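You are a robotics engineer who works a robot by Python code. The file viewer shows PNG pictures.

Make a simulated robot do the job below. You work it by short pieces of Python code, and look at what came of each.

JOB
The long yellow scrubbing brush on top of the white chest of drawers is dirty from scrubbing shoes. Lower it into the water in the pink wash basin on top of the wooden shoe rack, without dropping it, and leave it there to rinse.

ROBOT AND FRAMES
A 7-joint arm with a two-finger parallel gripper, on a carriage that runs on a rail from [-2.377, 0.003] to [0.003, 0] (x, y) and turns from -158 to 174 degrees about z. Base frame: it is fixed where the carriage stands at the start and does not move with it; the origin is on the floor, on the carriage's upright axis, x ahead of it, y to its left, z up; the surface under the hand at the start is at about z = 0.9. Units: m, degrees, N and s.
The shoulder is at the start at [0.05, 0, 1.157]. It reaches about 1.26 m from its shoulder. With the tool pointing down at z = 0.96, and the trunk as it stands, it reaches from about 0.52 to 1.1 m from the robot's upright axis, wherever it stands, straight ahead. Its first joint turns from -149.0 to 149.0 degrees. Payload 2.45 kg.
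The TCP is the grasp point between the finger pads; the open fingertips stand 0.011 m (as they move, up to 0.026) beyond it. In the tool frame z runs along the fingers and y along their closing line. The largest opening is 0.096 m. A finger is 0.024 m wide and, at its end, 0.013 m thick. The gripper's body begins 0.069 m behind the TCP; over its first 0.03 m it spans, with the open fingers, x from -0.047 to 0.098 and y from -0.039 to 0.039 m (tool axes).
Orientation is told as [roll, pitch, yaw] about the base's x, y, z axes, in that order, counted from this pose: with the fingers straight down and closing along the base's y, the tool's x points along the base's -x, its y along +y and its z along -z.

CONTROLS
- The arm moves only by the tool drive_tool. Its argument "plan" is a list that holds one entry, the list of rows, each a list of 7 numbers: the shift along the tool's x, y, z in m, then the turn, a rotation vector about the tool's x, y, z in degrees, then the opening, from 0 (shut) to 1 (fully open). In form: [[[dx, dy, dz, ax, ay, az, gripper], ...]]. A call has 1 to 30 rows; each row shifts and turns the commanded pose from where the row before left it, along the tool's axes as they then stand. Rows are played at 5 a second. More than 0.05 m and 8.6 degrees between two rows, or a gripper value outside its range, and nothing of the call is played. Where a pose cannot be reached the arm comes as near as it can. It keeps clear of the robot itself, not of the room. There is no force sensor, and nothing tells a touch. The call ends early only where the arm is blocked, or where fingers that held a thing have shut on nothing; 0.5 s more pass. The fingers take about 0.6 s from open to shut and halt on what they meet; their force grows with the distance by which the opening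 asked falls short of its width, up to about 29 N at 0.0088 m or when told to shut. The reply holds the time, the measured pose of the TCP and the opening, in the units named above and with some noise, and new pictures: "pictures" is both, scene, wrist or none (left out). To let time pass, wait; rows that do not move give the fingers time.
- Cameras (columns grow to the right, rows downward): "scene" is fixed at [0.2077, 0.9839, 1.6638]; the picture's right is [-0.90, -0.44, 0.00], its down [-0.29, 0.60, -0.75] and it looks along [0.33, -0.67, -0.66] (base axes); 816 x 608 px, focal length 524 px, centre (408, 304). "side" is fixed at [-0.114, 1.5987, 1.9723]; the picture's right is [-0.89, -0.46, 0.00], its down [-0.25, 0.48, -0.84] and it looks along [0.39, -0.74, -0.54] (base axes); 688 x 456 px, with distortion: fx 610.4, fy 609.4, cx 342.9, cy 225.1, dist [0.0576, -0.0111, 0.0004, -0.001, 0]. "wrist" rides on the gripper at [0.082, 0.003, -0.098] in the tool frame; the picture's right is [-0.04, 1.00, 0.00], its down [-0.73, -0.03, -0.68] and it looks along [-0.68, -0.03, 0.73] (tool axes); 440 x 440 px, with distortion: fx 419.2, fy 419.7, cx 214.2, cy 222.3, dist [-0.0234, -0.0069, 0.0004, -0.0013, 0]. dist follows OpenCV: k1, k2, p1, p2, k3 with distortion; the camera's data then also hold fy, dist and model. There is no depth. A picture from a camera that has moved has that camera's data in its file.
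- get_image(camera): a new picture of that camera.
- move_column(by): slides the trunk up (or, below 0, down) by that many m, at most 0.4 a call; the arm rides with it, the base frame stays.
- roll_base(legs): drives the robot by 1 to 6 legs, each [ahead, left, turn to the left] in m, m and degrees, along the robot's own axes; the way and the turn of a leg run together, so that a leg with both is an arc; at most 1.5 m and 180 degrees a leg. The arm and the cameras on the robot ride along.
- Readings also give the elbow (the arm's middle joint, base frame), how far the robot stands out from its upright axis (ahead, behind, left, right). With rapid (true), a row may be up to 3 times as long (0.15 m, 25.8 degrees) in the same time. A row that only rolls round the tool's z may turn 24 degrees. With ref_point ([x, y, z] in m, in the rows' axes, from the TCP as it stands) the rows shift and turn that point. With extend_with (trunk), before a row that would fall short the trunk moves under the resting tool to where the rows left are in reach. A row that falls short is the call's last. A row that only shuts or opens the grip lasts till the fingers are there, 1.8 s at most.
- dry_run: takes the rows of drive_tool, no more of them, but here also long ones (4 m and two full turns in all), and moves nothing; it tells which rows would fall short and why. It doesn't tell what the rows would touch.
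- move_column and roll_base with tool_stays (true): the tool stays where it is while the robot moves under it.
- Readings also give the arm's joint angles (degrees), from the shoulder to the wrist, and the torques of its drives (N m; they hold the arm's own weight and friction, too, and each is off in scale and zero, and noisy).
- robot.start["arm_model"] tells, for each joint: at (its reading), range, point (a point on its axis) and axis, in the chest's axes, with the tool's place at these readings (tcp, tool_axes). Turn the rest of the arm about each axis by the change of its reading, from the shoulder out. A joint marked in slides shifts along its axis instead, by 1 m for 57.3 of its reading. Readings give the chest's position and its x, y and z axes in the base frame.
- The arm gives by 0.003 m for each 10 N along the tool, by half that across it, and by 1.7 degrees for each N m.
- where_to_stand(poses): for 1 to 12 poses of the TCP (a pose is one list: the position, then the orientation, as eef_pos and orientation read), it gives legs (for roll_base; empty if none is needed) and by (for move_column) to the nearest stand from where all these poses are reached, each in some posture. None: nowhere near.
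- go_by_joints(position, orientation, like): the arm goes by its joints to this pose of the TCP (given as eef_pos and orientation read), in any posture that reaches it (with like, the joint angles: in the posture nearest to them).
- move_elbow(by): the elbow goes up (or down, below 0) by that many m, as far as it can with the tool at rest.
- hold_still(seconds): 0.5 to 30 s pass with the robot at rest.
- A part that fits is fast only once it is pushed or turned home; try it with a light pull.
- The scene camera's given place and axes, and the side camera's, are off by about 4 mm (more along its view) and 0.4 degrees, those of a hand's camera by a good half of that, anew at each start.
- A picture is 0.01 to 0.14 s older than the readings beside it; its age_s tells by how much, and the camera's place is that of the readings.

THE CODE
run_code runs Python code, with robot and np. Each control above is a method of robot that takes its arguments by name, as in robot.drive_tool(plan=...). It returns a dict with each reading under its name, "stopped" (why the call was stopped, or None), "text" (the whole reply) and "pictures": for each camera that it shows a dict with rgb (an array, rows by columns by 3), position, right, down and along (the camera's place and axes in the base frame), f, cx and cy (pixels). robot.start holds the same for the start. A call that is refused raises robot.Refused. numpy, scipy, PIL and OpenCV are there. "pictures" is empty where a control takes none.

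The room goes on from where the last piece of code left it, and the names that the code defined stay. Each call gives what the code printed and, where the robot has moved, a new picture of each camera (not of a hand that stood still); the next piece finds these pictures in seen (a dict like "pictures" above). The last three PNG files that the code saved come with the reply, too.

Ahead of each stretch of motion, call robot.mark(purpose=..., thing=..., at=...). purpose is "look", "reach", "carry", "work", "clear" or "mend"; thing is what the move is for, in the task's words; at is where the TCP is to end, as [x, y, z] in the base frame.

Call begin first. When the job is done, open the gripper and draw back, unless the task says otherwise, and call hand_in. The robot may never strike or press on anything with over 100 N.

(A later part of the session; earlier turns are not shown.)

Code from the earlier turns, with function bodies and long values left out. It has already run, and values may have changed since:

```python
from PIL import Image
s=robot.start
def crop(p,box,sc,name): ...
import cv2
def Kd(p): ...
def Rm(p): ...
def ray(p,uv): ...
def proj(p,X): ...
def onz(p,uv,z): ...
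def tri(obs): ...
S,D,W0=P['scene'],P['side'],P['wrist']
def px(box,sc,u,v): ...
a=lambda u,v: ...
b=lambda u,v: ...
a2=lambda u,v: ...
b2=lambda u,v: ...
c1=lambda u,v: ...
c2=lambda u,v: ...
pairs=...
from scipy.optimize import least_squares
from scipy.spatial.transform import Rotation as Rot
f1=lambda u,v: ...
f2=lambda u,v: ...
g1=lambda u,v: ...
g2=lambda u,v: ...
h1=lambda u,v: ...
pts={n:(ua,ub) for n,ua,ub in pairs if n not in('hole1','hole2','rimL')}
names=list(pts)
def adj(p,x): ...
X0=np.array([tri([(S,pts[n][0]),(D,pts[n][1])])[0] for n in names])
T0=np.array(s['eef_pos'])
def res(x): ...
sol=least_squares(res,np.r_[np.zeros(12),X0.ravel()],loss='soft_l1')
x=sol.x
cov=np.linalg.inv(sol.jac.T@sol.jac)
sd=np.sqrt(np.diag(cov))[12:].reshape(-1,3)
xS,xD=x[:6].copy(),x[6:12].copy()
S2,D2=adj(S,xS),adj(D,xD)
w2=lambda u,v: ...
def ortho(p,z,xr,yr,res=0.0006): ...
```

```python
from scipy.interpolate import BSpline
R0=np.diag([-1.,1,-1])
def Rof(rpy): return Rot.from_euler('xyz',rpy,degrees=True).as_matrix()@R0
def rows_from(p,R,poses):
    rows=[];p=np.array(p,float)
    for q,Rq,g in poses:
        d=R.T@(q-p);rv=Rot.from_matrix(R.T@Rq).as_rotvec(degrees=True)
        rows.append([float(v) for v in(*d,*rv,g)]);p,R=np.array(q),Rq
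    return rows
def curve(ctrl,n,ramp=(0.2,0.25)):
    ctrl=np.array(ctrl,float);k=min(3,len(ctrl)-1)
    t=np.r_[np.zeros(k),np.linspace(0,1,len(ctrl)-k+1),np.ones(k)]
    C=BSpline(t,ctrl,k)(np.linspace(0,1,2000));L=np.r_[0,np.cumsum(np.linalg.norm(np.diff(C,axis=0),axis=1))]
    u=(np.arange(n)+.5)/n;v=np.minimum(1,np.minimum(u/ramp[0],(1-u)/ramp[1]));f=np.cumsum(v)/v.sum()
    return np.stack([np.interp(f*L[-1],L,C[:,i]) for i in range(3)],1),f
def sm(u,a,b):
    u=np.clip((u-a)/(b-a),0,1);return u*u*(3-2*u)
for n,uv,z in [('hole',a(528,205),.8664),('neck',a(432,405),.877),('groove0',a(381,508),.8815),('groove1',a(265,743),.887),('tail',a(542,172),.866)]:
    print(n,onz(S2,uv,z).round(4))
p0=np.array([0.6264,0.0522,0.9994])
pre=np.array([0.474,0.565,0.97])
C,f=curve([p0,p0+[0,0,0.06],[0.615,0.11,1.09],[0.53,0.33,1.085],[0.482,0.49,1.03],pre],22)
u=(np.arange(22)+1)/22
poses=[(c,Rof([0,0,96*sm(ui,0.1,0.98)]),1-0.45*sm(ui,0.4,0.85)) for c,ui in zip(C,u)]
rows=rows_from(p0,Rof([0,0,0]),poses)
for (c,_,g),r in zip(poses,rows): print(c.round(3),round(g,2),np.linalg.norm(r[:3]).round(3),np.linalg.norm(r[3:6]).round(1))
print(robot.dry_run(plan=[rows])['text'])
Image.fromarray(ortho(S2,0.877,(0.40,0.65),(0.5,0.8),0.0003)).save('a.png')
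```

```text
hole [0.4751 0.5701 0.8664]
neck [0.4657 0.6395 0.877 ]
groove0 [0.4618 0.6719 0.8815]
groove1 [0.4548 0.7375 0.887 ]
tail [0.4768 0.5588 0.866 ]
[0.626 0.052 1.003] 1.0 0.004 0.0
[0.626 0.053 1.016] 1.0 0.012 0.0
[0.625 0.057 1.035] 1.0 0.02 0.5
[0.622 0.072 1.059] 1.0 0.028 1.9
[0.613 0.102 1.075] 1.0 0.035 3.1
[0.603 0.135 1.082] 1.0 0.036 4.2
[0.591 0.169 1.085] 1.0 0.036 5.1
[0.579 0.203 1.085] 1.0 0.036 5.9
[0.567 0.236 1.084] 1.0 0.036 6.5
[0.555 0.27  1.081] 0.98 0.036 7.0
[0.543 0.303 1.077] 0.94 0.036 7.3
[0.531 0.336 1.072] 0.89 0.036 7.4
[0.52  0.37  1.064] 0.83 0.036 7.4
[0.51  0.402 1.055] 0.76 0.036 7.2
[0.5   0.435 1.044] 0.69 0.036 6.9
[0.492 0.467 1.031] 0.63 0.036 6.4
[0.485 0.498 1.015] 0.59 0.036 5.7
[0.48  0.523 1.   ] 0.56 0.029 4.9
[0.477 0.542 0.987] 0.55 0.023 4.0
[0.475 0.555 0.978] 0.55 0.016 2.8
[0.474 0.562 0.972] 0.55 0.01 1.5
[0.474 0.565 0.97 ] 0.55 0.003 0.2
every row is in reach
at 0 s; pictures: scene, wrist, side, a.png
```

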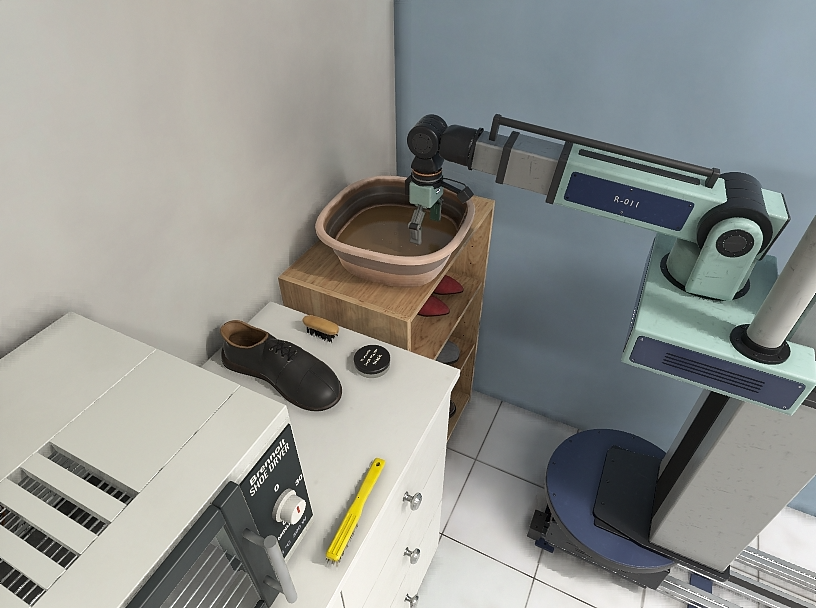

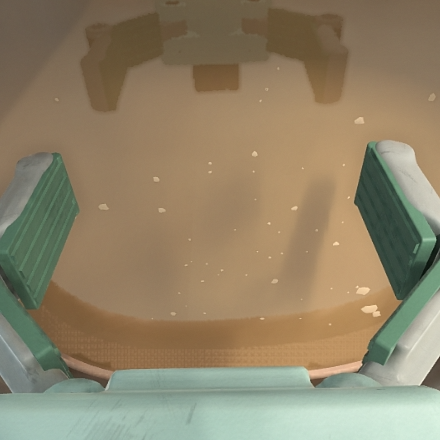

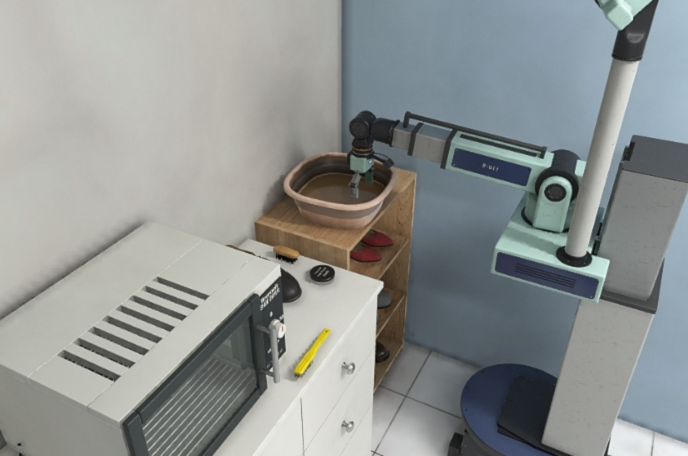

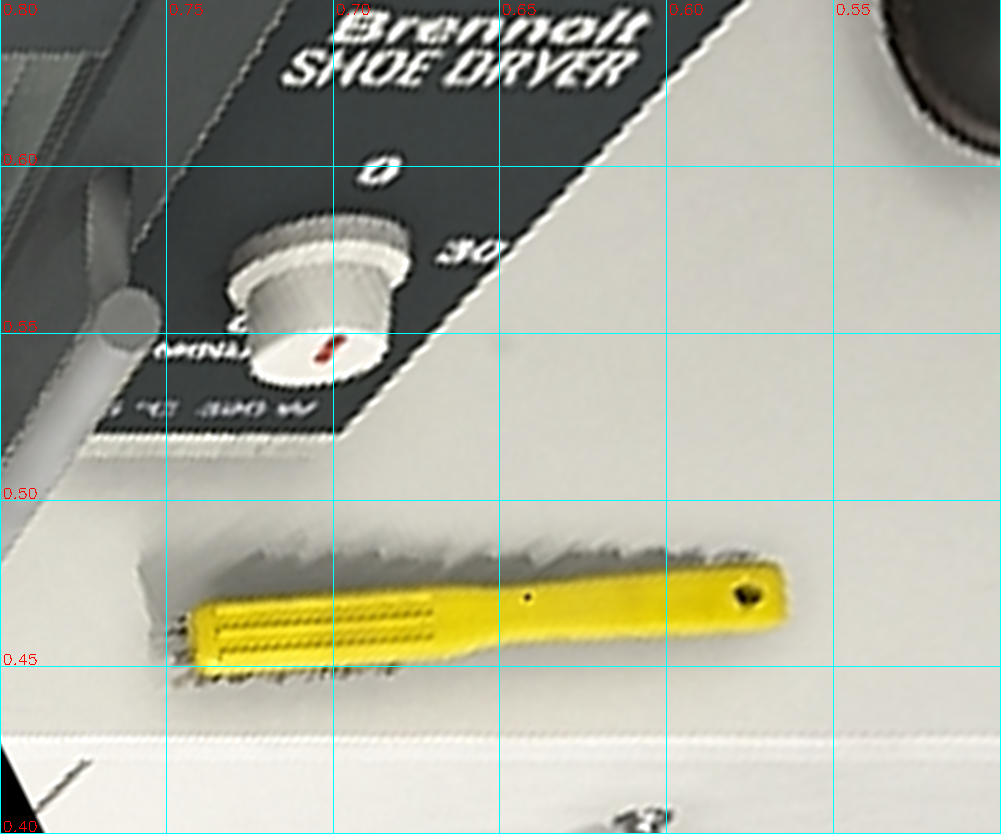

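```python
poses=[(c,Rof([0,0,97*sm(ui,0.1,0.98)]),1-0.45*sm(ui,0.4,0.85)) for c,ui in zip(C,u)]
rows=rows_from(p0,Rof([0,0,0]),poses)
robot.mark(purpose="reach",thing="long yellow scrubbing brush",at=[0.466,0.638,0.888])
r1=robot.drive_tool(plan=[rows],pictures='both')
print(r1['text'])
```

```text
clock: 4.8
eef_pos: [0.4746, 0.5652, 0.9705]
orientation: [0.0, 0.2, 96.9]
opening: 0.0524
joint angles: [-53.1, 92.4, 8.2, 6.0, -0.1, -92.5, -43.8]
joint torques: [-0.27, 24.83, 1.75, 1.41, -0.27, -0.29, -0.16]
elbow: [0.4138, 0.481, 1.184]
joints allow a turn about the tool's z of: [210.0, -120.0]
trunk travel left (down, up): [-0.662, 0.048]
robot x, y, heading: [0.0018, -0.002, -0.1]
stands out: [0.526, 2.587, 0.618, 0.219]
chest position: [0.0003, 0.0009, 1.1567]
chest axes: [[1.0, 0.0, 0.0], [0.0, 1.0, -0.0001], [0.0, 0.0001, 1.0]]
at 5 s; pictures: scene, wrist, side
```

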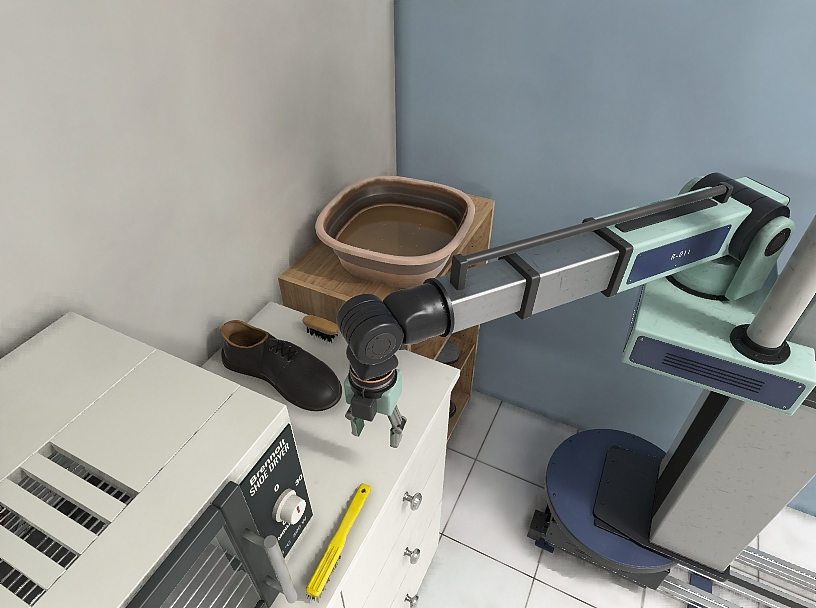

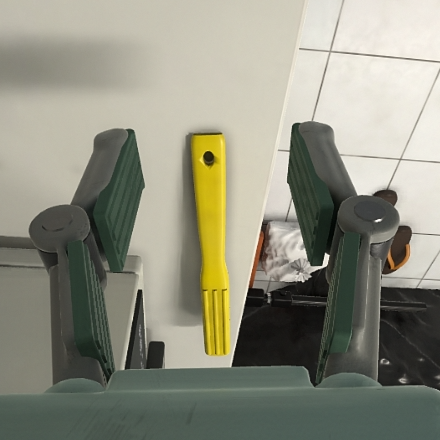

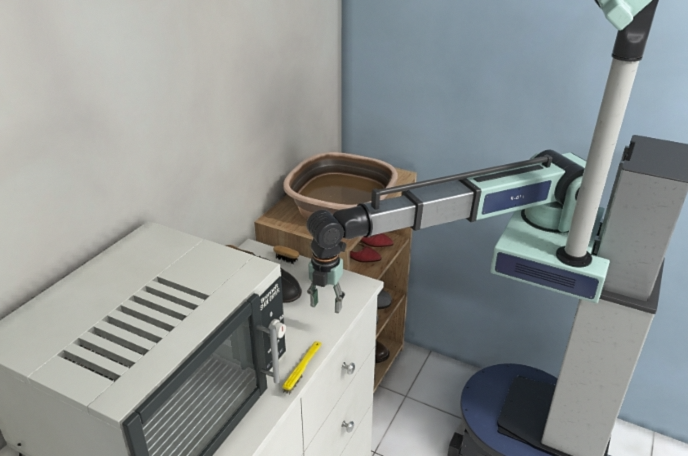

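```python
Q1=dict(seen)
Q1b={c:robot.get_image(camera=c)['pictures'][c] for c in('scene','wrist','side')}
def yel(p):
    im=np.asarray(p['rgb']).astype(int);m=(im[...,0]>130)&(im[...,1]>120)&(im[...,2]<70)&(abs(im[...,0]-im[...,1])<35)
    ys,xs=np.nonzero(m);return len(xs),xs.mean().round(2),ys.mean().round(2)
for c in('scene','wrist'): print(c,yel(r1['pictures'][c]),yel(Q1[c]),yel(Q1b[c]))
print({k:v for k,v in Q1b['wrist'].items() if k!='rgb'})
crop(Q1b['scene'],(260,448,420,608),6,'a.png')
crop(Q1b['side'],(250,310,370,410),8,'b.png')
crop(Q1b['wrist'],(70,110,350,390),4,'c.png')
```

```text
scene (1354, np.float64(339.55), np.float64(536.74)) (1366, np.float64(336.21), np.float64(542.47)) (1321, np.float64(327.39), np.float64(557.16))
wrist (5343, np.float64(211.35), np.float64(233.25)) (5139, np.float64(211.88), np.float64(237.67)) (3851, np.float64(209.42), np.float64(270.88))
{'position': array([0.4819, 0.4821, 1.068 ]), 'right': array([-9.97e-01, -7.86e-02,  5.00e-04]), 'down': array([-0.0575,  0.7342,  0.6766]), 'along': array([-0.0536,  0.6745, -0.7363]), 'f': 419.2, 'cx': 214.2, 'cy': 222.3, 'fy': 419.7, 'dist': array([-0.0234, -0.0069,  0.0004, -0.0013,  0.    ]), 'model': 'radial', 'age_s': 0.037}
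at 6 s; pictures: a.png, b.png, c.png
```

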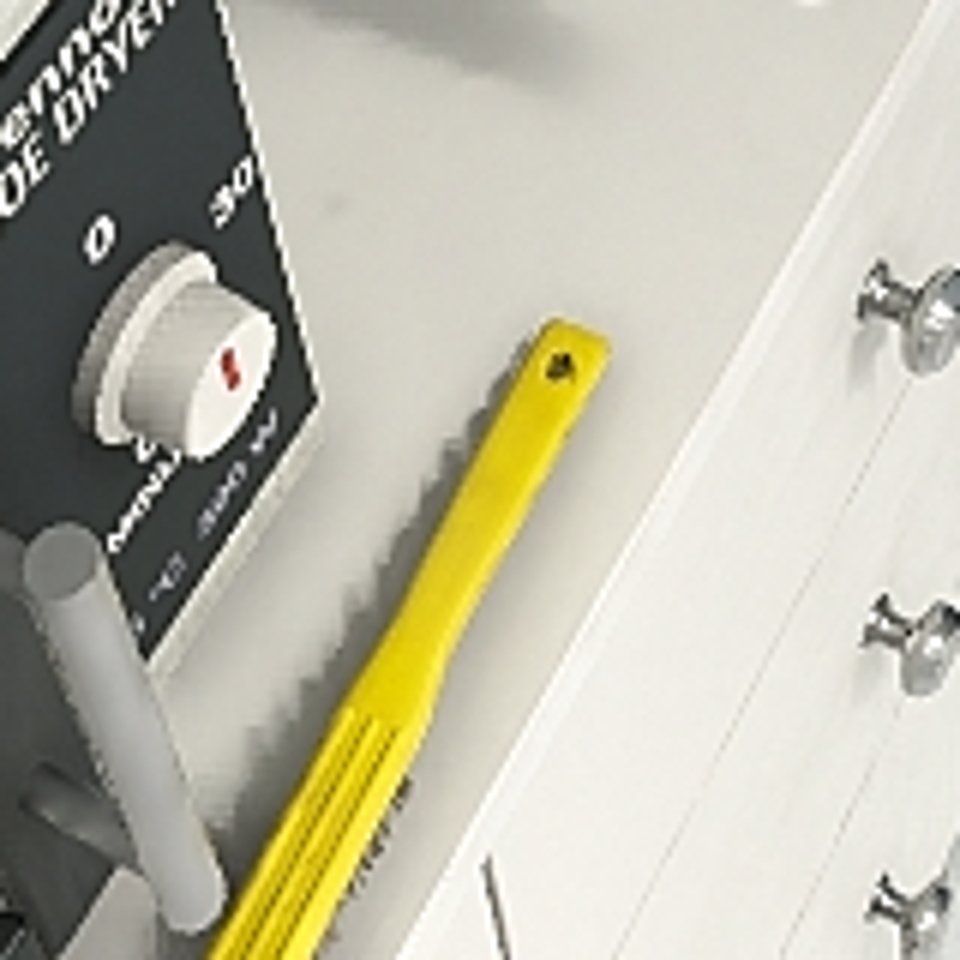

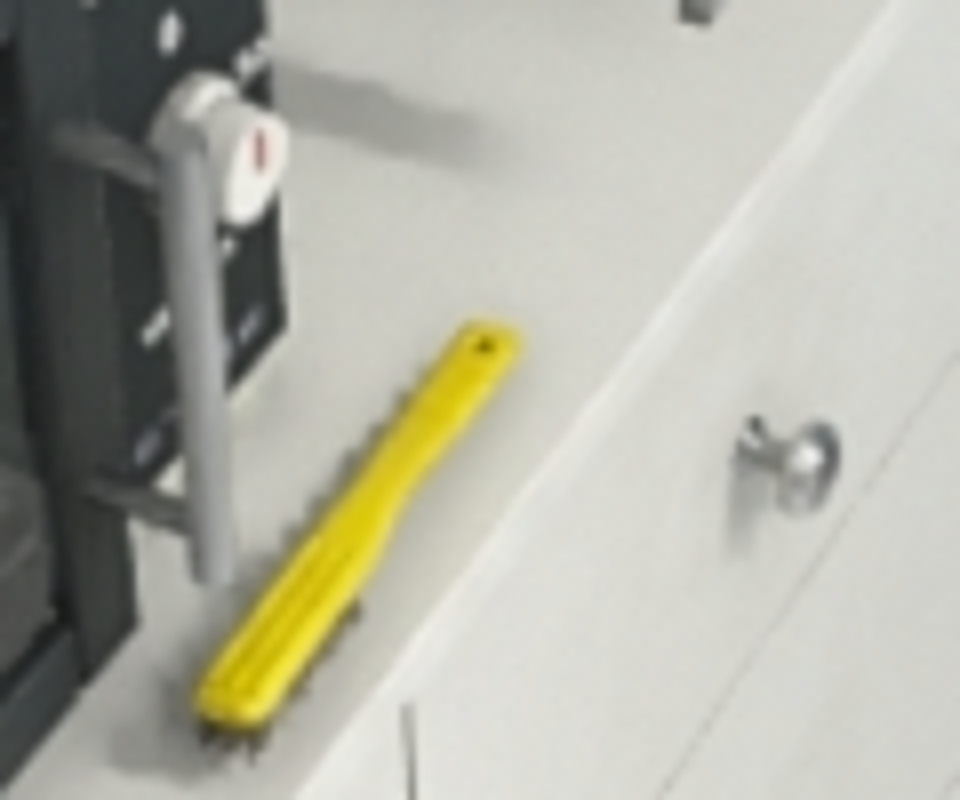

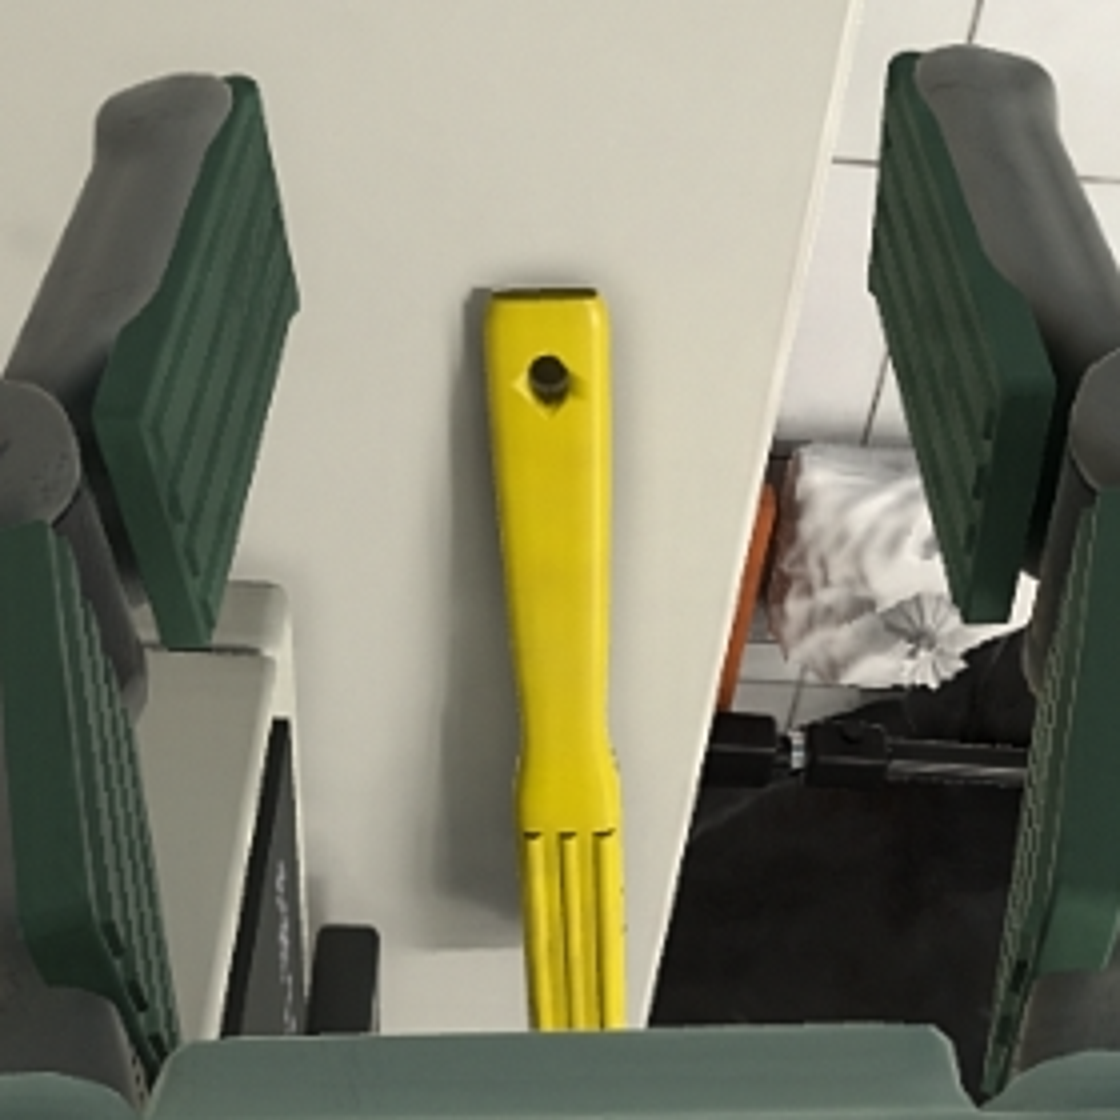

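```python
rr=[robot.get_image(camera=c) for c in('scene','wrist','side')]
Q2={c:r['pictures'][c] for c,r in zip(('scene','wrist','side'),rr)}
print([r.get('clock') for r in rr], rr[0]['text'])
for c in('scene','wrist'): print(c,yel(Q1b[c]),yel(Q2[c]))
a3=lambda u,v:px((260,448),6,u,v)
b3=lambda u,v:px((250,310),8,u,v)
w3=lambda u,v:px((70,110),4,u,v)
W1=Q2['wrist']
print('hole',tri([(S2,a3(560,366)),(D2,b3(485,345)),(W1,w3(548,381))]))
print('groove0',tri([(S2,a3(375,716)),(W1,w3(569,833))]))
print('dryerBot',tri([(S2,a3(319,402)),(W1,w3(289,719))]))
print([ (q['position'],q['along']) for q in (r1['pictures']['wrist'],Q1['wrist'],Q1b['wrist'],W1)])
crop(Q2['scene'],(320,280,460,460),6,'a.png')
crop(Q2['side'],(270,200,390,320),8,'b.png')
crop(Q2['wrist'],(0,0,440,440),2,'c.png')
```

```text
[None, None, None] taken
scene (1321, np.float64(327.39), np.float64(557.16)) (1323, np.float64(327.32), np.float64(557.26))
wrist (3851, np.float64(209.42), np.float64(270.88)) (3848, np.float64(208.89), np.float64(271.72))
hole (array([0.4729, 0.6555, 0.8629]), [0.0008, 0.0008, 0.0002])
groove0 (array([0.4622, 0.7581, 0.8774]), [0.0004, 0.0004])
dryerBot (array([0.5123, 0.7047, 0.8945]), [0.0002, 0.0002])
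[(array([0.4819, 0.4824, 1.068 ]), array([-0.0539,  0.6742, -0.7366])), (array([0.482 , 0.4823, 1.068 ]), array([-0.054 ,  0.6741, -0.7366])), (array([0.4819, 0.4821, 1.068 ]), array([-0.0536,  0.6745, -0.7363])), (array([0.4819, 0.4821, 1.068 ]), array([-0.0536,  0.6745, -0.7363]))]
at 6 s; pictures: a.png, b.png, c.png
```

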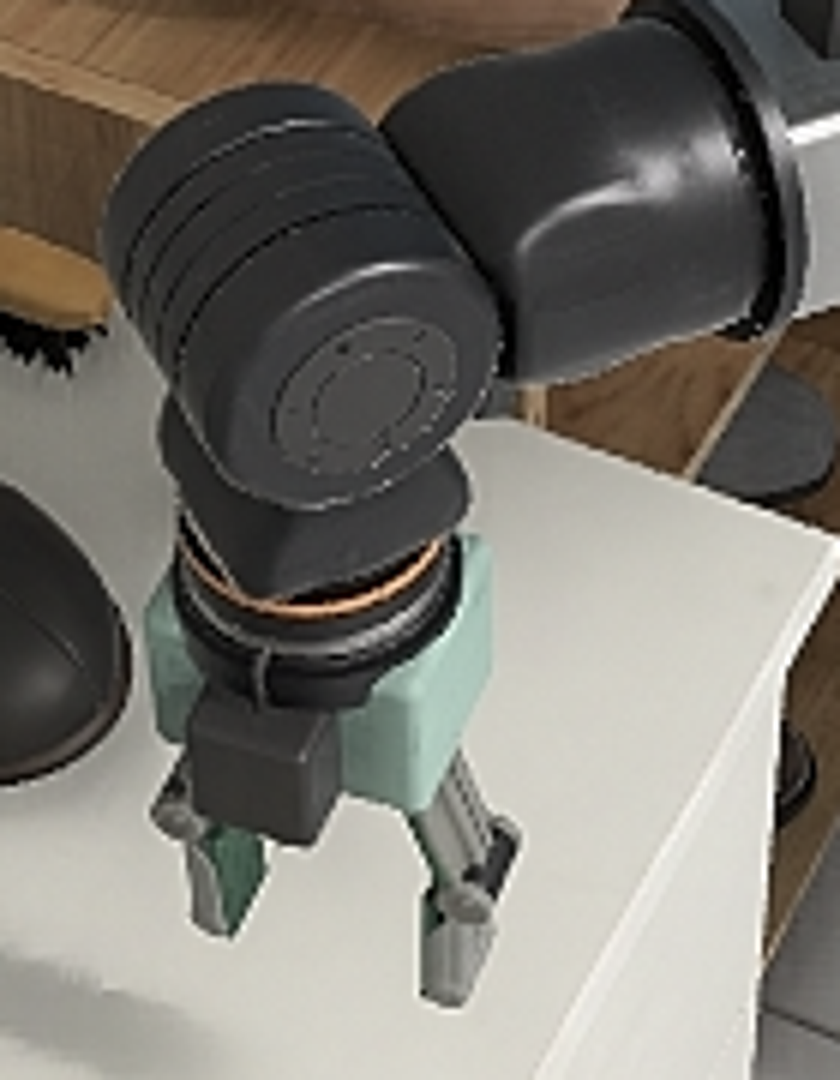

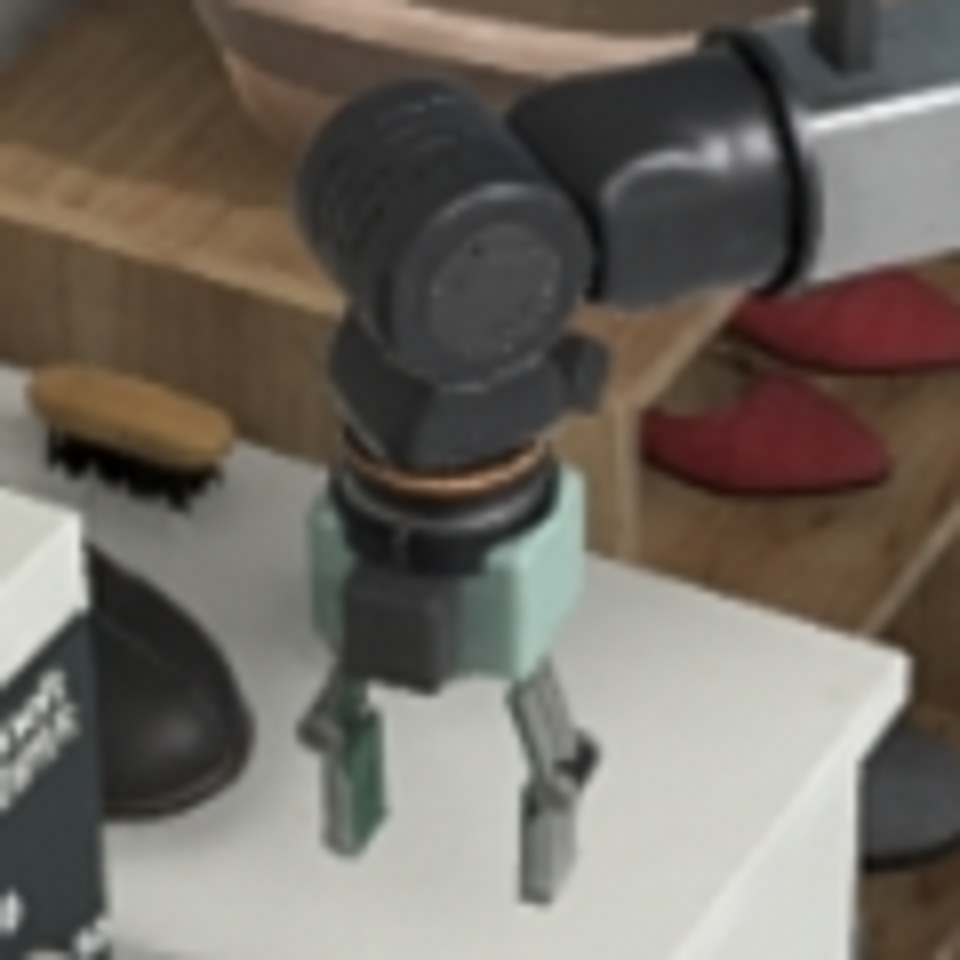

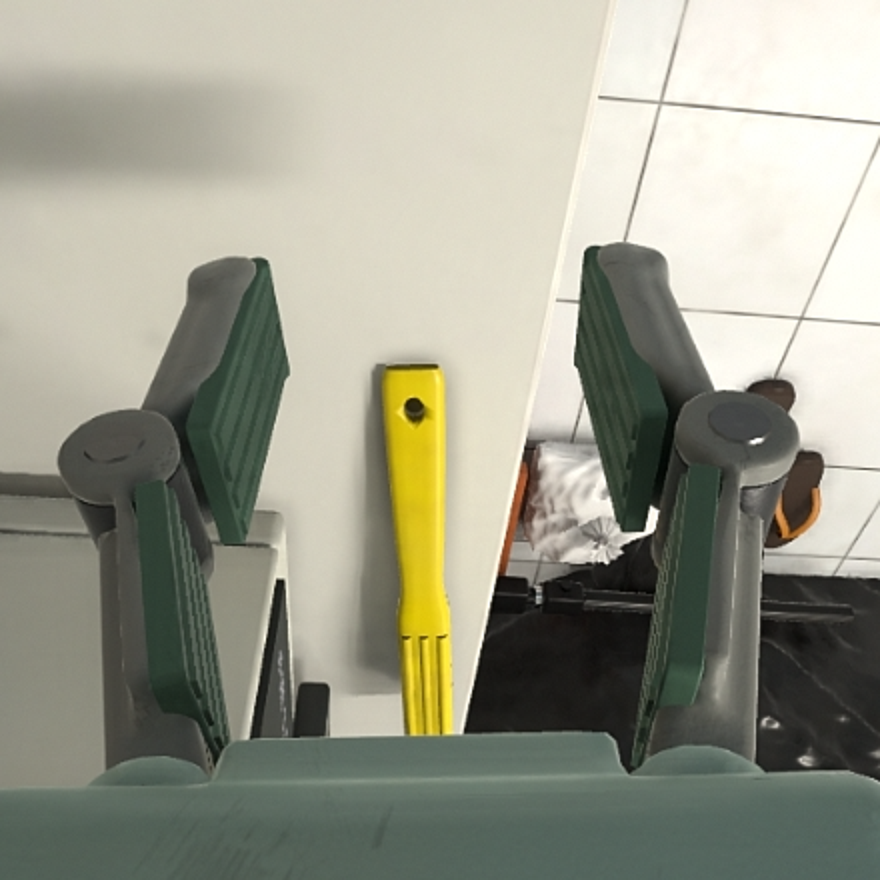

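```python
crop(Q2['wrist'],(90,160,260,380),5,'a.png')
crop(Q2['scene'],(260,448,420,608),6,'b.png')
crop(Q2['scene'],(300,160,500,310),5,'c.png')
for uv in [(662,102),(804,317)]: print(onz(W1,w2(*uv),0).round(3))
def ony(p,uv,y):
    o,v=ray(p,uv); return o+v*(y-o[1])/v[1]
for n,uv,y in [('cam a',(470,660),.02),('cam b',(515,722),.02),('cam c',(588,660),-.014),('cam d',(545,602),-.014),('cam e',(553,686),.02),('cam f',(515,632),.02),
   ('green -x low',(278,756),.039),('green +x low',(136,720),.039),('green -x top',(283,622),.039),('green +x top',(138,592),.039),('box low',(107,655),.017),('box top',(106,560),.017)]:
    print(n,(ony(S2,h1(*uv),p0[1]+y)-p0).round(4))
```

```text
[0.156 0.851 0.   ]
[-0.146  1.151  0.   ]
cam a [-0.0772  0.02    0.1131]
cam b [-0.0928  0.02    0.0961]
cam c [-0.1025 -0.014   0.102 ]
cam d [-0.0874 -0.014   0.1179]
cam e [-0.1038  0.02    0.111 ]
cam f [-0.0907  0.02    0.1257]
green -x low [-0.0241  0.039   0.0766]
green +x low [0.0243 0.039  0.0767]
green -x top [-0.0246  0.039   0.1224]
green +x top [0.0235 0.039  0.1209]
box low [0.0453 0.017  0.083 ]
box top [0.0453 0.017  0.1159]
at 6 s; pictures: a.png, b.png, c.png
```

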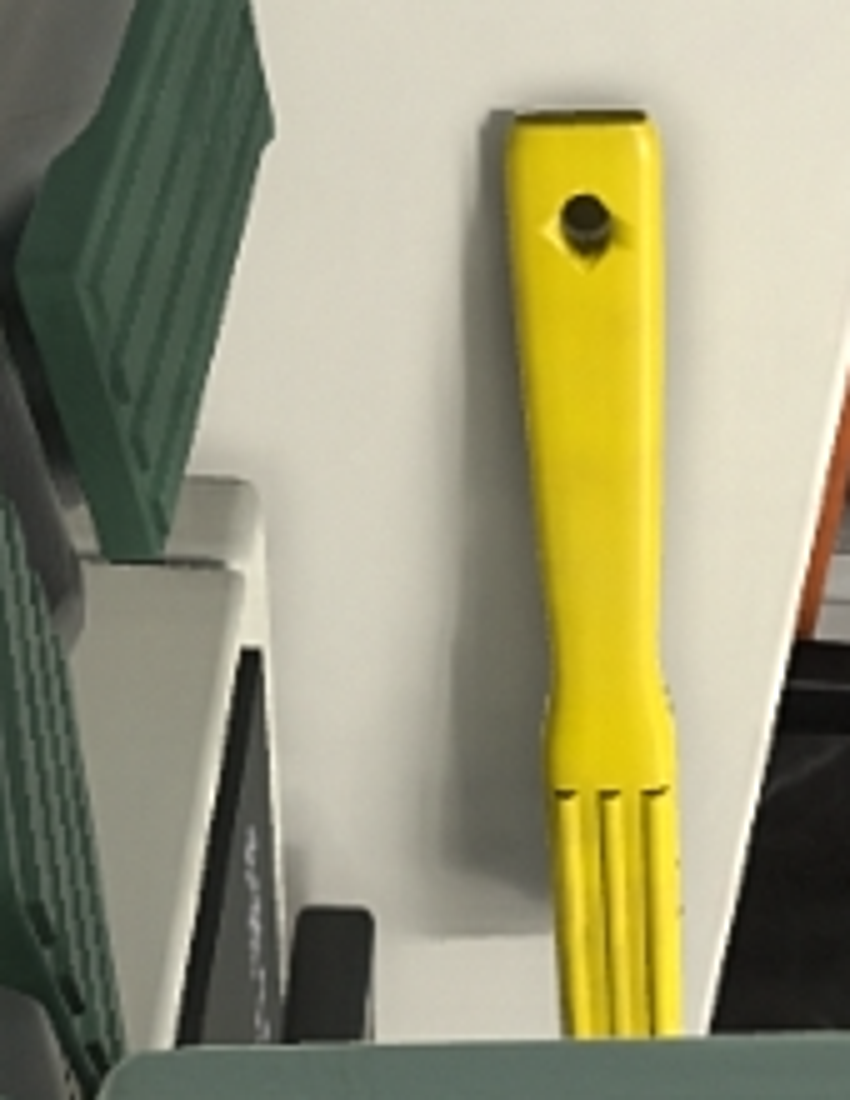

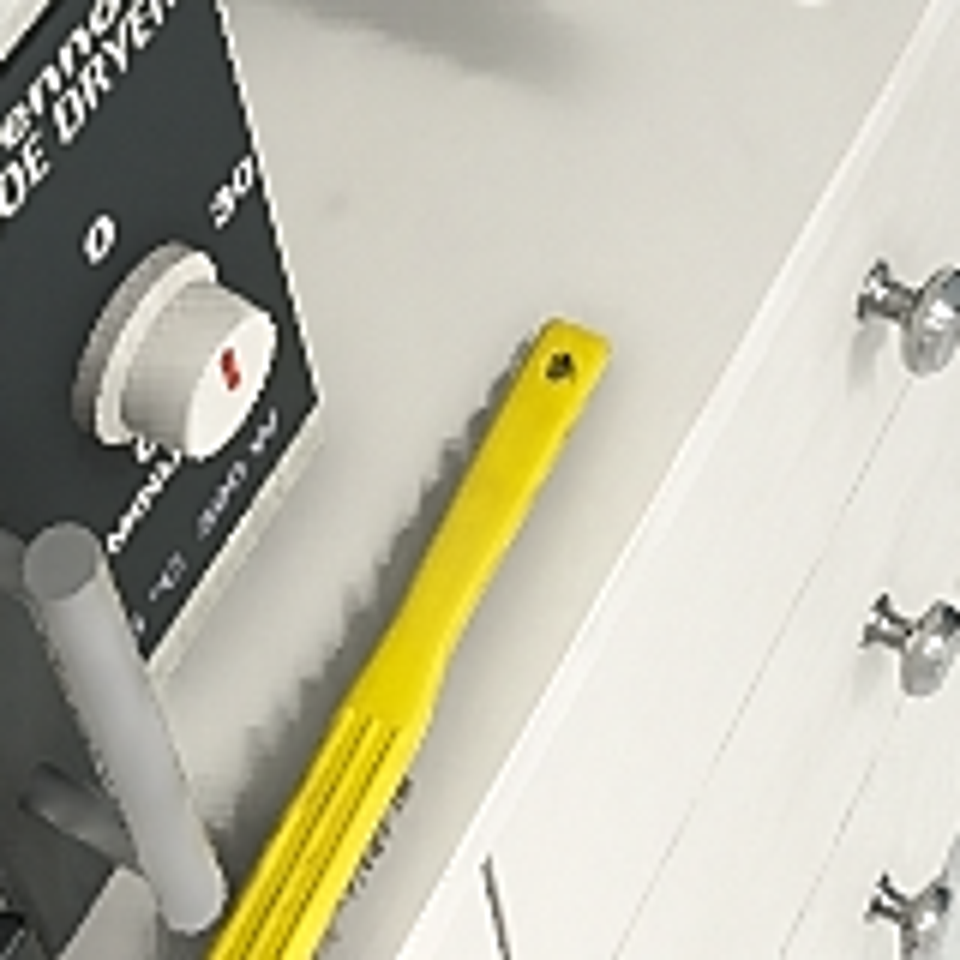

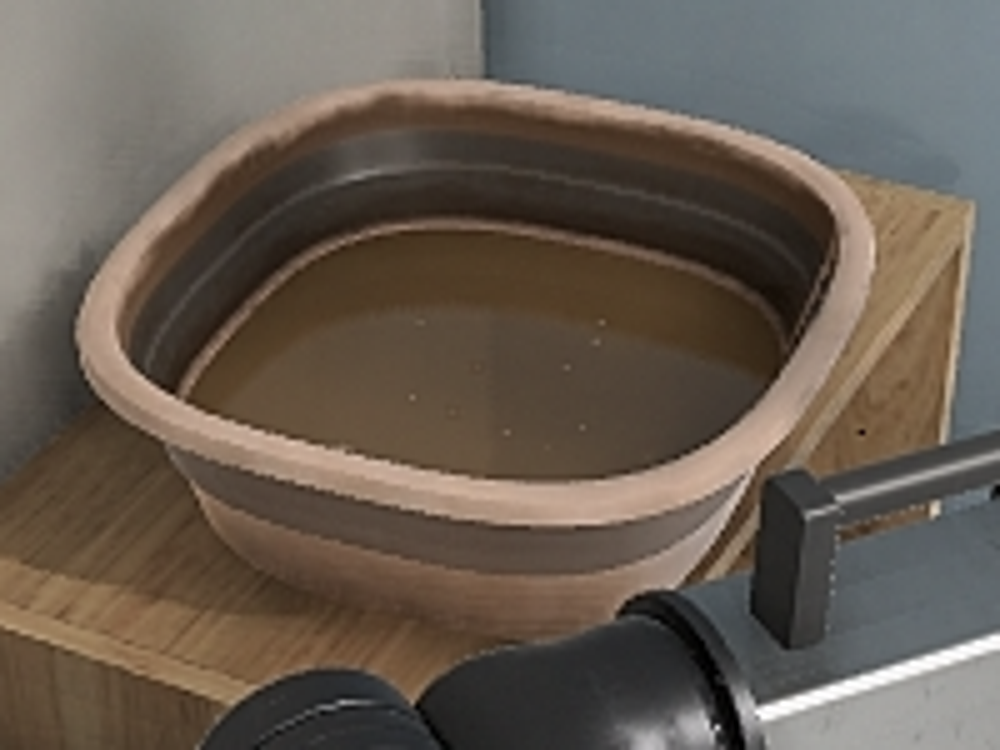

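```python
def avg(c,n=6):
    return np.mean([np.asarray(robot.get_image(camera=c)['pictures'][c]['rgb']).astype(float) for _ in range(n)],0)
AW,AS=avg('wrist'),avg('scene')
def enh(A,box,sc,name,lo=None,hi=None):
    g=A[box[1]:box[3],box[0]:box[2]].mean(2);m=np.median(g)
    lo=m-20 if lo is None else lo;hi=m+20 if hi is None else hi
    im=Image.fromarray((np.clip((g-lo)/(hi-lo),0,1)*255).astype(np.uint8));im.resize((im.width*sc,im.height*sc),Image.BICUBIC).save(name)
enh(AW,(30,130,130,210),8,'a.png')
enh(AS,(290,460,350,510),12,'b.png')
enh(AW,(220,0,330,130),8,'c.png',170,255)
for v in(10,60,110,200): print(v,AW[v,int(308-v*.205)-10:int(308-v*.205)+4].mean(1).round(),int(308-v*.205)-10)
for v in(400,450,500,550,600):
    u0=int(459-(v-371)*.572)-6;print(v,AS[v,u0:u0+14].mean(1).round(),u0)
```

```text
10 [200. 200. 200. 200. 201. 200. 197. 199. 213. 215. 213. 221. 221. 220.] 295
60 [202. 202. 202. 202. 203. 202. 198. 205. 221. 219. 220. 228. 222. 224.] 285
110 [203. 202. 202. 202. 202. 201. 199. 216. 232. 223. 224. 213. 215. 216.] 275
200 [205. 205. 206. 205. 206. 205. 205. 221. 227. 225. 204. 207. 210. 211.] 257
400 [210. 210. 210. 210. 210. 200. 226. 226. 221. 222. 216. 215. 217. 255.] 436
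450 [211. 212. 212. 212. 213. 212. 206. 238. 233. 228. 230. 226. 220. 222.] 407
500 [216. 220. 217. 218. 216. 219. 210. 245. 244. 235. 236. 238. 228. 230.] 379
550 [211. 214. 216. 218. 221. 220. 219. 215. 252. 234. 242. 242. 243. 237.] 350
600 [192. 194. 199. 204. 206. 209. 212. 202. 254. 248. 245. 243. 245. 246.] 322
at 6 s; pictures: a.png, b.png, c.png
```

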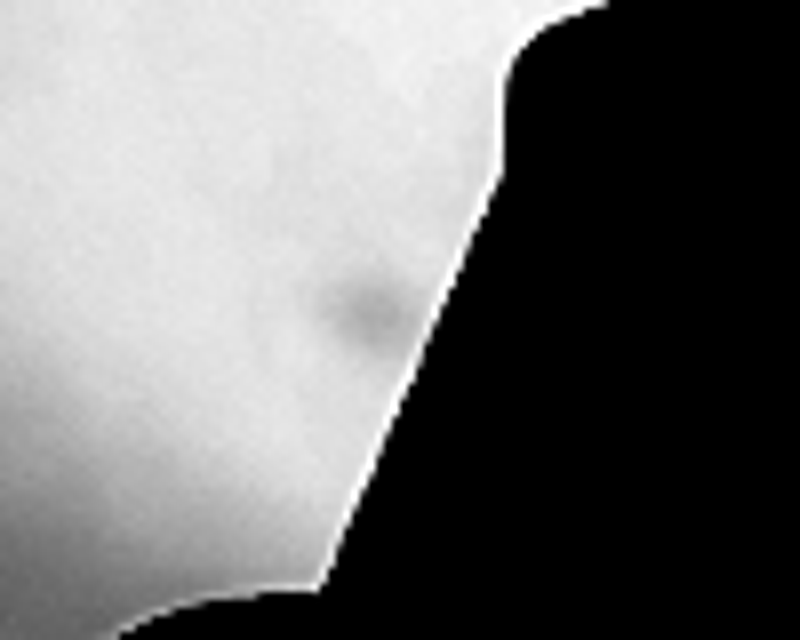

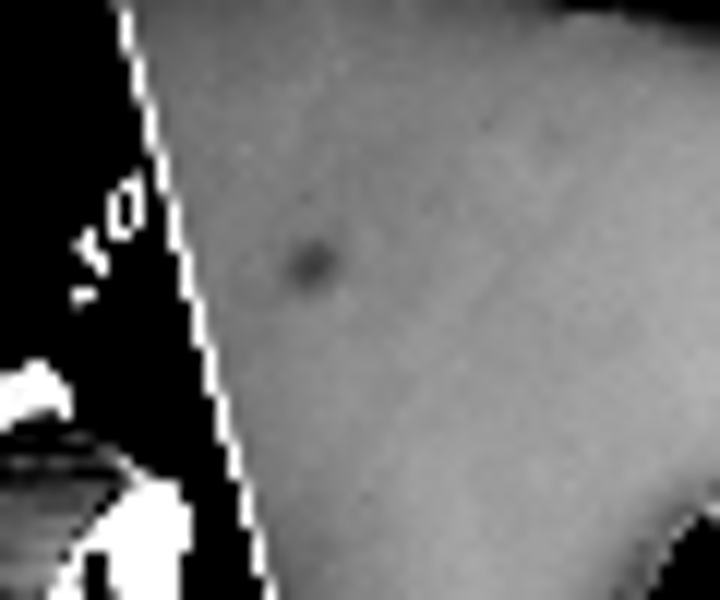

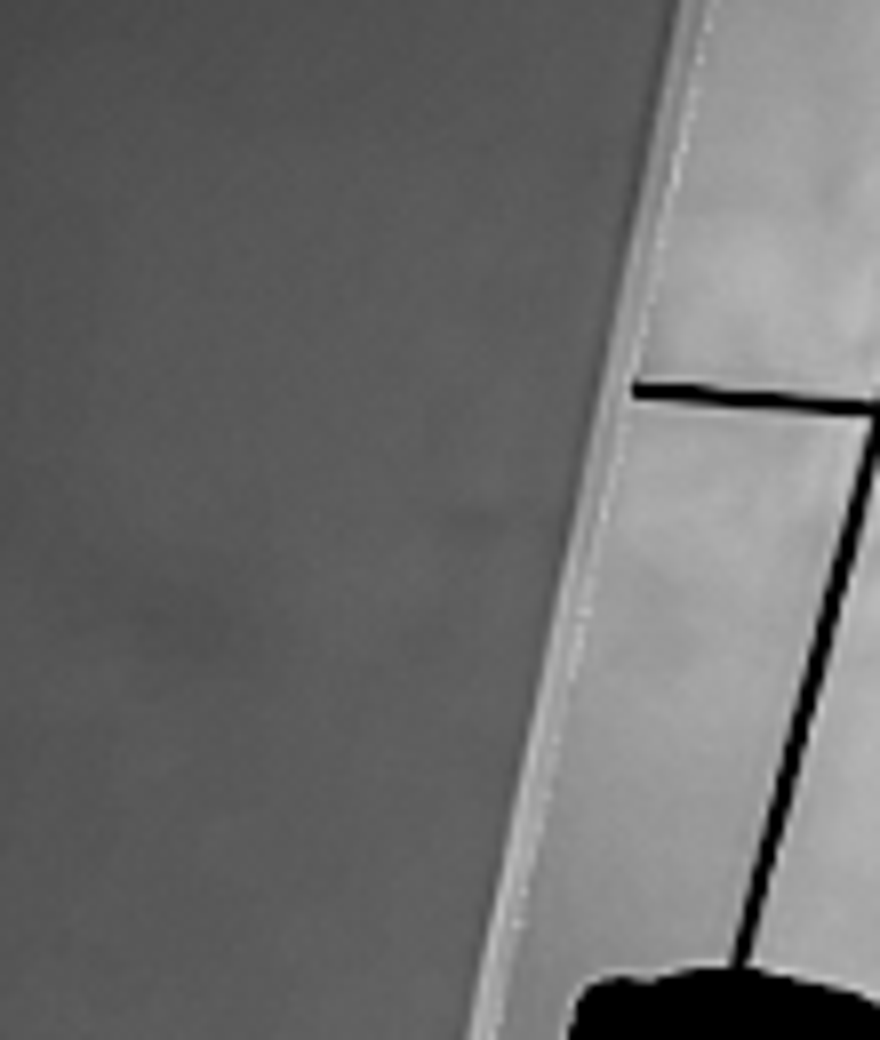

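```python
w4=lambda u,v:px((90,160),5,u,v)
a4=lambda u,v:px((320,280),6,u,v)
b4=lambda u,v:px((270,200),8,u,v)
O={n:{'S':v[0],'D':v[1]} for n,v in pts.items()}
O['dryerBot']['W']=w4(260,648)
O.update({'stain':{'S':px((290,460),12,312,266),'W':px((30,130),8,370,314)},
 'hole2':{'S':a3(560,366),'D':b3(485,345),'W':w4(587,228)},
 'groove2':{'S':a3(375,716),'W':w4(611,791)},
 'wj2':{'S':a4(367,397),'D':b4(495,290)},
 'handleBot':{'S':a3(193,905),'D':b3(210,575)},
 'headEnd':{'D':b3(228,712)}})
del O['headEnd']
N=list(O)
T1=np.array([0.4743,0.5651,0.9702]);R1=Rof([0,0.1,96.95])
def adjw(p,x,R): return adj(p,np.r_[R@x[:3],R@x[3:6]])
def cams(x): return {'S':adj(S,x[:6]),'D':adj(D,x[6:12]),'W':adjw(W1,x[12:18],R1),'W0':adjw(W0,x[12:18],R0)}
c0={'S':S2,'D':D2,'W':W1}
X0=np.array([tri([(c0[c],uv) for c,uv in O[n].items()])[0] for n in N])
def res(x):
    Cc=cams(x);ext=x[18];hw=x[19];Q=dict(zip(N,x[20:].reshape(-1,3)));r=[]
    for c in 'SDW':
        ns=[n for n in N if c in O[n]]
        r+=list((proj(Cc[c],[Q[n] for n in ns])-np.array([O[n][c] for n in ns])).ravel()/(0.5 if c!='W' else 1.0))
    for i in(0,6): r+=list(x[i:i+3]/0.004)+list(x[i+3:i+6]/np.radians(0.3))
    r+=list(x[12:15]/0.002)+list(x[15:18]/np.radians(0.25))
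    for n in('t1','t2','t3'): r.append(Q[n][2]/0.001)
    r+=[(Q['chestFR'][2]-Q['chestBR'][2])/0.001,(Q['chestFR'][2]-Q['stain'][2])/0.001]
    r.append((Q['rackNL'][2]-Q['rackNR'][2])/0.001);r.append((Q['rackFR'][2]-Q['rackNR'][2])/0.001)
    r+=list((Q['fingerFar']-(p0+[0,-0.048,-0.011]))/0.002)
    r+=list((Q['fingerNear']-(p0+[0,0.059,-0.010]))/0.003)
    w=Q['wristjoint']-(p0+[0,0,.2166]);r+=list((w-hw*np.array([-0.0895,0.996,0]))/0.0015)
    w=Q['wj2']-(T1+[0,0,.2166]);r+=list((w-hw*np.array([-0.7997,0.6004,0]))/0.0015)
    r+=list((Q['dryerBot']-Q['dryerP'])[:2]/0.001)+list((Q['handleBot']-Q['handleTop'])[:2]/0.001)
    for uv,X in [(w2(158,425),[.012,-.048,-.011]),(w2(118,307),[-.012,-.048,-.011]),(w2(709,404),[.012,.048,-.011]),(w2(737,284),[-.012,.048,-.011])]:
        r+=list((proj(Cc['W0'],T0+X)[0]-uv)/2.5)
    for uv,X in [(w3(299,308),[-.012,-.0263,ext]),(w3(254,78),[.012,-.0263,ext]),(w3(868,288),[-.012,.0263,ext]),(w3(892,54),[.012,.0263,ext])]:
        r+=list((proj(Cc['W'],T1+R1@X)[0]-uv)/2.5)
    ey=(Q['t2']-Q['t1']);ey=ey/np.linalg.norm(ey)*.3;ex=np.array([ey[1],-ey[0],0])
    r+=list((proj(Cc['W'],Q['t2']+2*ey-ex)[0]-w2(662,102))/1.5)+list((proj(Cc['W'],Q['t2']+3*ey-2*ex)[0]-w2(804,317))/1.5)
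    zt=Q['stain'][2]
    e=[onz(Cc['W'],uv,zt)[0] for uv in[(302.4,10),(292.3,60),(282.0,110),(263.8,200)]]
    e2=[onz(Cc['S'],uv,zt)[0] for uv in[(413.5,450),(385.5,500),(357.4,550)]]
    r.append((np.mean(e)-np.mean(e2))/0.0007)
    return np.array(r)
sol=least_squares(res,np.r_[xS,xD,np.zeros(6),0.022,0.04,X0.ravel()],loss='soft_l1',x_scale=0.002)
x=sol.x;print(sol.cost,x[:3],np.degrees(x[3:6]),x[6:9],np.degrees(x[9:12]),x[12:15],np.degrees(x[15:18]),x[18:20])
cov=np.linalg.inv(sol.jac.T@sol.jac);sd=np.sqrt(np.diag(cov))[20:].reshape(-1,3)
Q=dict(zip(N,x[20:].reshape(-1,3)))
for n,e in zip(N,sd): print(n,Q[n].round(4),e.round(4))
Cc=cams(x);S3,D3,W3=Cc['S'],Cc['D'],Cc['W'];xS,xD,xW=x[:6].copy(),x[6:12].copy(),x[12:18].copy()
zt=Q['stain'][2]
print('dryer foot',onz(W3,w4(252,480),zt),onz(W3,w4(190,477),zt))
print('tail',onz(W3,w4(580,111),zt+.001))
for v,l,r_,z in[(150,506,661,.863),(300,512,665,.866),(450,527,664,.869),(650,553,660,.873),(790,547,677,.877),(1030,560,683,.885)]:
    L,Rr=onz(W3,w4(l,v),z-.002),onz(W3,w4(r_,v),z-.002);print(((L+Rr)/2).round(4),np.linalg.norm(L-Rr).round(4))
```

```text
11.845932274134812 [ 0.00013309  0.00027305 -0.00116488] [ 0.0202644  -0.17966233  0.35470726] [ 0.00018626  0.00043392 -0.00120675] [0.24259702 0.23440514 0.06632403] [ 0.00107449  0.00101383 -0.00076375] [-0.01470636  0.06612841  0.046825  ] [0.02816086 0.03825656]
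chestFR [0.4327 0.2994 0.8539] [0.0013 0.0022 0.0018]
chestBR [0.9102 0.2987 0.8539] [0.0024 0.0025 0.002 ]
rackNL [0.9151 0.2533 0.8912] [0.0071 0.0078 0.0075]
rackNR [0.5713 0.2512 0.8912] [0.004  0.0077 0.0075]
rackFR [ 0.5751 -0.3095  0.8912] [0.0045 0.013  0.0075]
dryerTop [0.5149 0.6988 1.154 ] [0.0026 0.0029 0.004 ]
polish [0.5987 0.3669 0.8754] [0.0043 0.0069 0.0077]
fingerNear [0.6244 0.1107 0.9886] [0.0017 0.0025 0.0021]
fingerFar [0.6255 0.0038 0.9884] [0.0015 0.0018 0.0015]
logo [0.6101 0.0288 1.0838] [0.016  0.0366 0.0217]
wristjoint [0.6234 0.0903 1.2164] [0.0014 0.0024 0.0013]
hole [0.4738 0.5691 0.8658] [0.0022 0.0034 0.0051]
headL [0.4639 0.7411 0.8842] [0.0018 0.0022 0.0039]
knob1 [0.417  0.5303 0.7208] [0.002  0.0035 0.0055]
dial [0.482  0.7526 1.0211] [0.0019 0.0022 0.0036]
t1 [ 4.564e-01 -5.190e-02 -1.000e-04] [0.0027 0.0035 0.001 ]
t2 [4.561e-01 2.483e-01 2.000e-04] [0.0025 0.0029 0.0009]
t3 [ 0.4568 -0.3442 -0.    ] [0.0031 0.0041 0.001 ]
s1 [0.176  0.1019 0.2369] [0.0023 0.007  0.0093]
s2 [0.2034 0.0014 0.2383] [0.0025 0.0084 0.0104]
s3 [ 0.176  -0.0979  0.2397] [0.0025 0.0094 0.0108]
dryerBot [0.5116 0.7034 0.8945] [0.0008 0.0013 0.0012]
dryerP [0.5119 0.7034 1.1253] [0.0011 0.0015 0.0019]
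groove [0.4605 0.6709 0.8809] [0.0019 0.0026 0.0043]
handleTop [0.4584 0.8216 1.0909] [0.0016 0.0019 0.0029]
stain [0.5552 0.639  0.8538] [0.0009 0.0012 0.0015]
hole2 [0.4718 0.6551 0.8623] [0.0008 0.0012 0.0014]
groove2 [0.4613 0.7573 0.8772] [0.001  0.0015 0.0014]
wj2 [0.4438 0.5882 1.1867] [0.0012 0.0018 0.0013]
handleBot [0.4584 0.8225 0.9289] [0.0016 0.0019 0.0035]
dryer foot [0.51839405 0.71539389 0.85383685] [0.52763692 0.71545378 0.85383685]
tail [0.47377095 0.64204535 0.85483685]
[0.4732 0.6435 0.861 ] 0.0195
[0.471 0.666 0.864] 0.0202
[0.4683 0.6912 0.867 ] 0.019
[0.4639 0.7301 0.871 ] 0.0161
[0.4608 0.7602 0.875 ] 0.0206
[0.4546 0.8207 0.883 ] 0.0216
at 6 s; pictures: none, as the robot has not moved
```

```python
off=np.array([0.0817,0.003,-0.098])
T0=W0['position']-R0@off;T1=W1['position']-R1@off;p0=T0.copy();print(T0,T1)
sol=least_squares(res,x,loss='soft_l1',x_scale=0.002)
x=sol.x;print(sol.cost,x[12:15],np.degrees(x[15:18]),x[18:20])
Q=dict(zip(N,x[20:].reshape(-1,3)))
for n in('stain','hole2','groove2','hole','groove','headL','dryerTop','dryerBot','dial','handleBot','rackNR'): print(n,Q[n].round(4))
Cc=cams(x);S3,D3,W3,W03=Cc['S'],Cc['D'],Cc['W'],Cc['W0'];xS,xD,xW=x[:6].copy(),x[6:12].copy(),x[12:18].copy()
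zt=Q['stain'][2]
for v,l,r_,z in[(150,506,661,.863),(300,512,665,.865),(450,527,664,.868),(650,553,660,.873),(790,547,677,.877),(1030,560,683,.885)]:
    L,Rr=onz(W3,w4(l,v),z-.002),onz(W3,w4(r_,v),z-.002);print(((L+Rr)/2).round(4),np.linalg.norm(L-Rr).round(4))
print('dryer side lower corner',[ony(W3,w4(235,568),y).round(4) for y in(.695,.70)])
# foam flecks: start wrist picture against the scene picture
c5=lambda u,v:px((300,160),5,u,v)
fl=[(719,241),(509,307),(312,358),(207,414),(323,420),(589,416),(672,487),(549,562),(725,581),(738,618),(864,194),(346,627),(524,637)]
S3b=dict(S3);S3b['rgb']=AS
im=np.array(Image.fromarray(AS.astype(np.uint8)).crop((300,160,500,310)).resize((1000,750),Image.BICUBIC))
for uv in fl:
    q=(proj(S3,onz(W03,w2(*uv),0.951))[0]-[300,160]+.5)*5;cv2.circle(im,tuple(int(t) for t in q),8,(0,255,0),1)
Image.fromarray(im).save('a.png')
Image.fromarray(ortho(S3b,1.008,(0.48,0.93),(-0.2,0.3))).save('b.png')
Image.fromarray(ortho(S3b,0.951,(0.48,0.93),(-0.2,0.3))).save('c.png')
for uv in[(130,712),(215,745),(625,742),(720,722)]: print('water edge',onz(W03,w2(*uv),0.951).round(3))
for zw in(0.948,0.95,0.952,0.954):
    print(zw,[ (proj(W03,[T0[0]+.012,T0[1]+dy,2*zw-(T0[2]-.011)])[0]*2+.5).round() for dy in(-.048,.048)])
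```

```text
[0.6269 0.0519 0.9994] [0.47501271 0.56339278 0.96985756]
9.901718725466093 [ 0.00062413  0.00048245 -0.00125279] [-0.00678519  0.09113499  0.06134172] [0.02431303 0.03833136]
stain [0.5557 0.6391 0.8546]
hole2 [0.4724 0.6552 0.8631]
groove2 [0.4619 0.7573 0.8778]
hole [0.4745 0.569  0.8661]
groove [0.4612 0.6708 0.8812]
headL [0.4646 0.741  0.8845]
dryerTop [0.5154 0.6985 1.1543]
dryerBot [0.5121 0.7034 0.8952]
dial [0.4826 0.7525 1.0215]
handleBot [0.4591 0.8224 0.9293]
rackNR [0.5719 0.2511 0.8915]
[0.4737 0.6442 0.861 ] 0.0195
[0.4715 0.6677 0.863 ] 0.0203
[0.4688 0.6931 0.866 ] 0.0192
[0.4644 0.731  0.871 ] 0.0161
[0.4613 0.7612 0.875 ] 0.0207
[0.4551 0.8218 0.883 ] 0.0217
dryer side lower corner [array([0.5158, 0.695 , 0.8891]), array([0.5166, 0.7   , 0.8848])]
water edge [ 0.8   -0.057  0.951]
water edge [ 0.824 -0.033  0.951]
water edge [0.828 0.114 0.951]
water edge [0.815 0.146 0.951]
0.948 [array([235., 206.]), array([627., 192.])]
0.95 [array([232., 214.]), array([630., 199.])]
0.952 [array([229., 222.]), array([633., 207.])]
0.954 [array([226., 230.]), array([636., 215.])]
at 6 s; pictures: a.png, b.png, c.png
```

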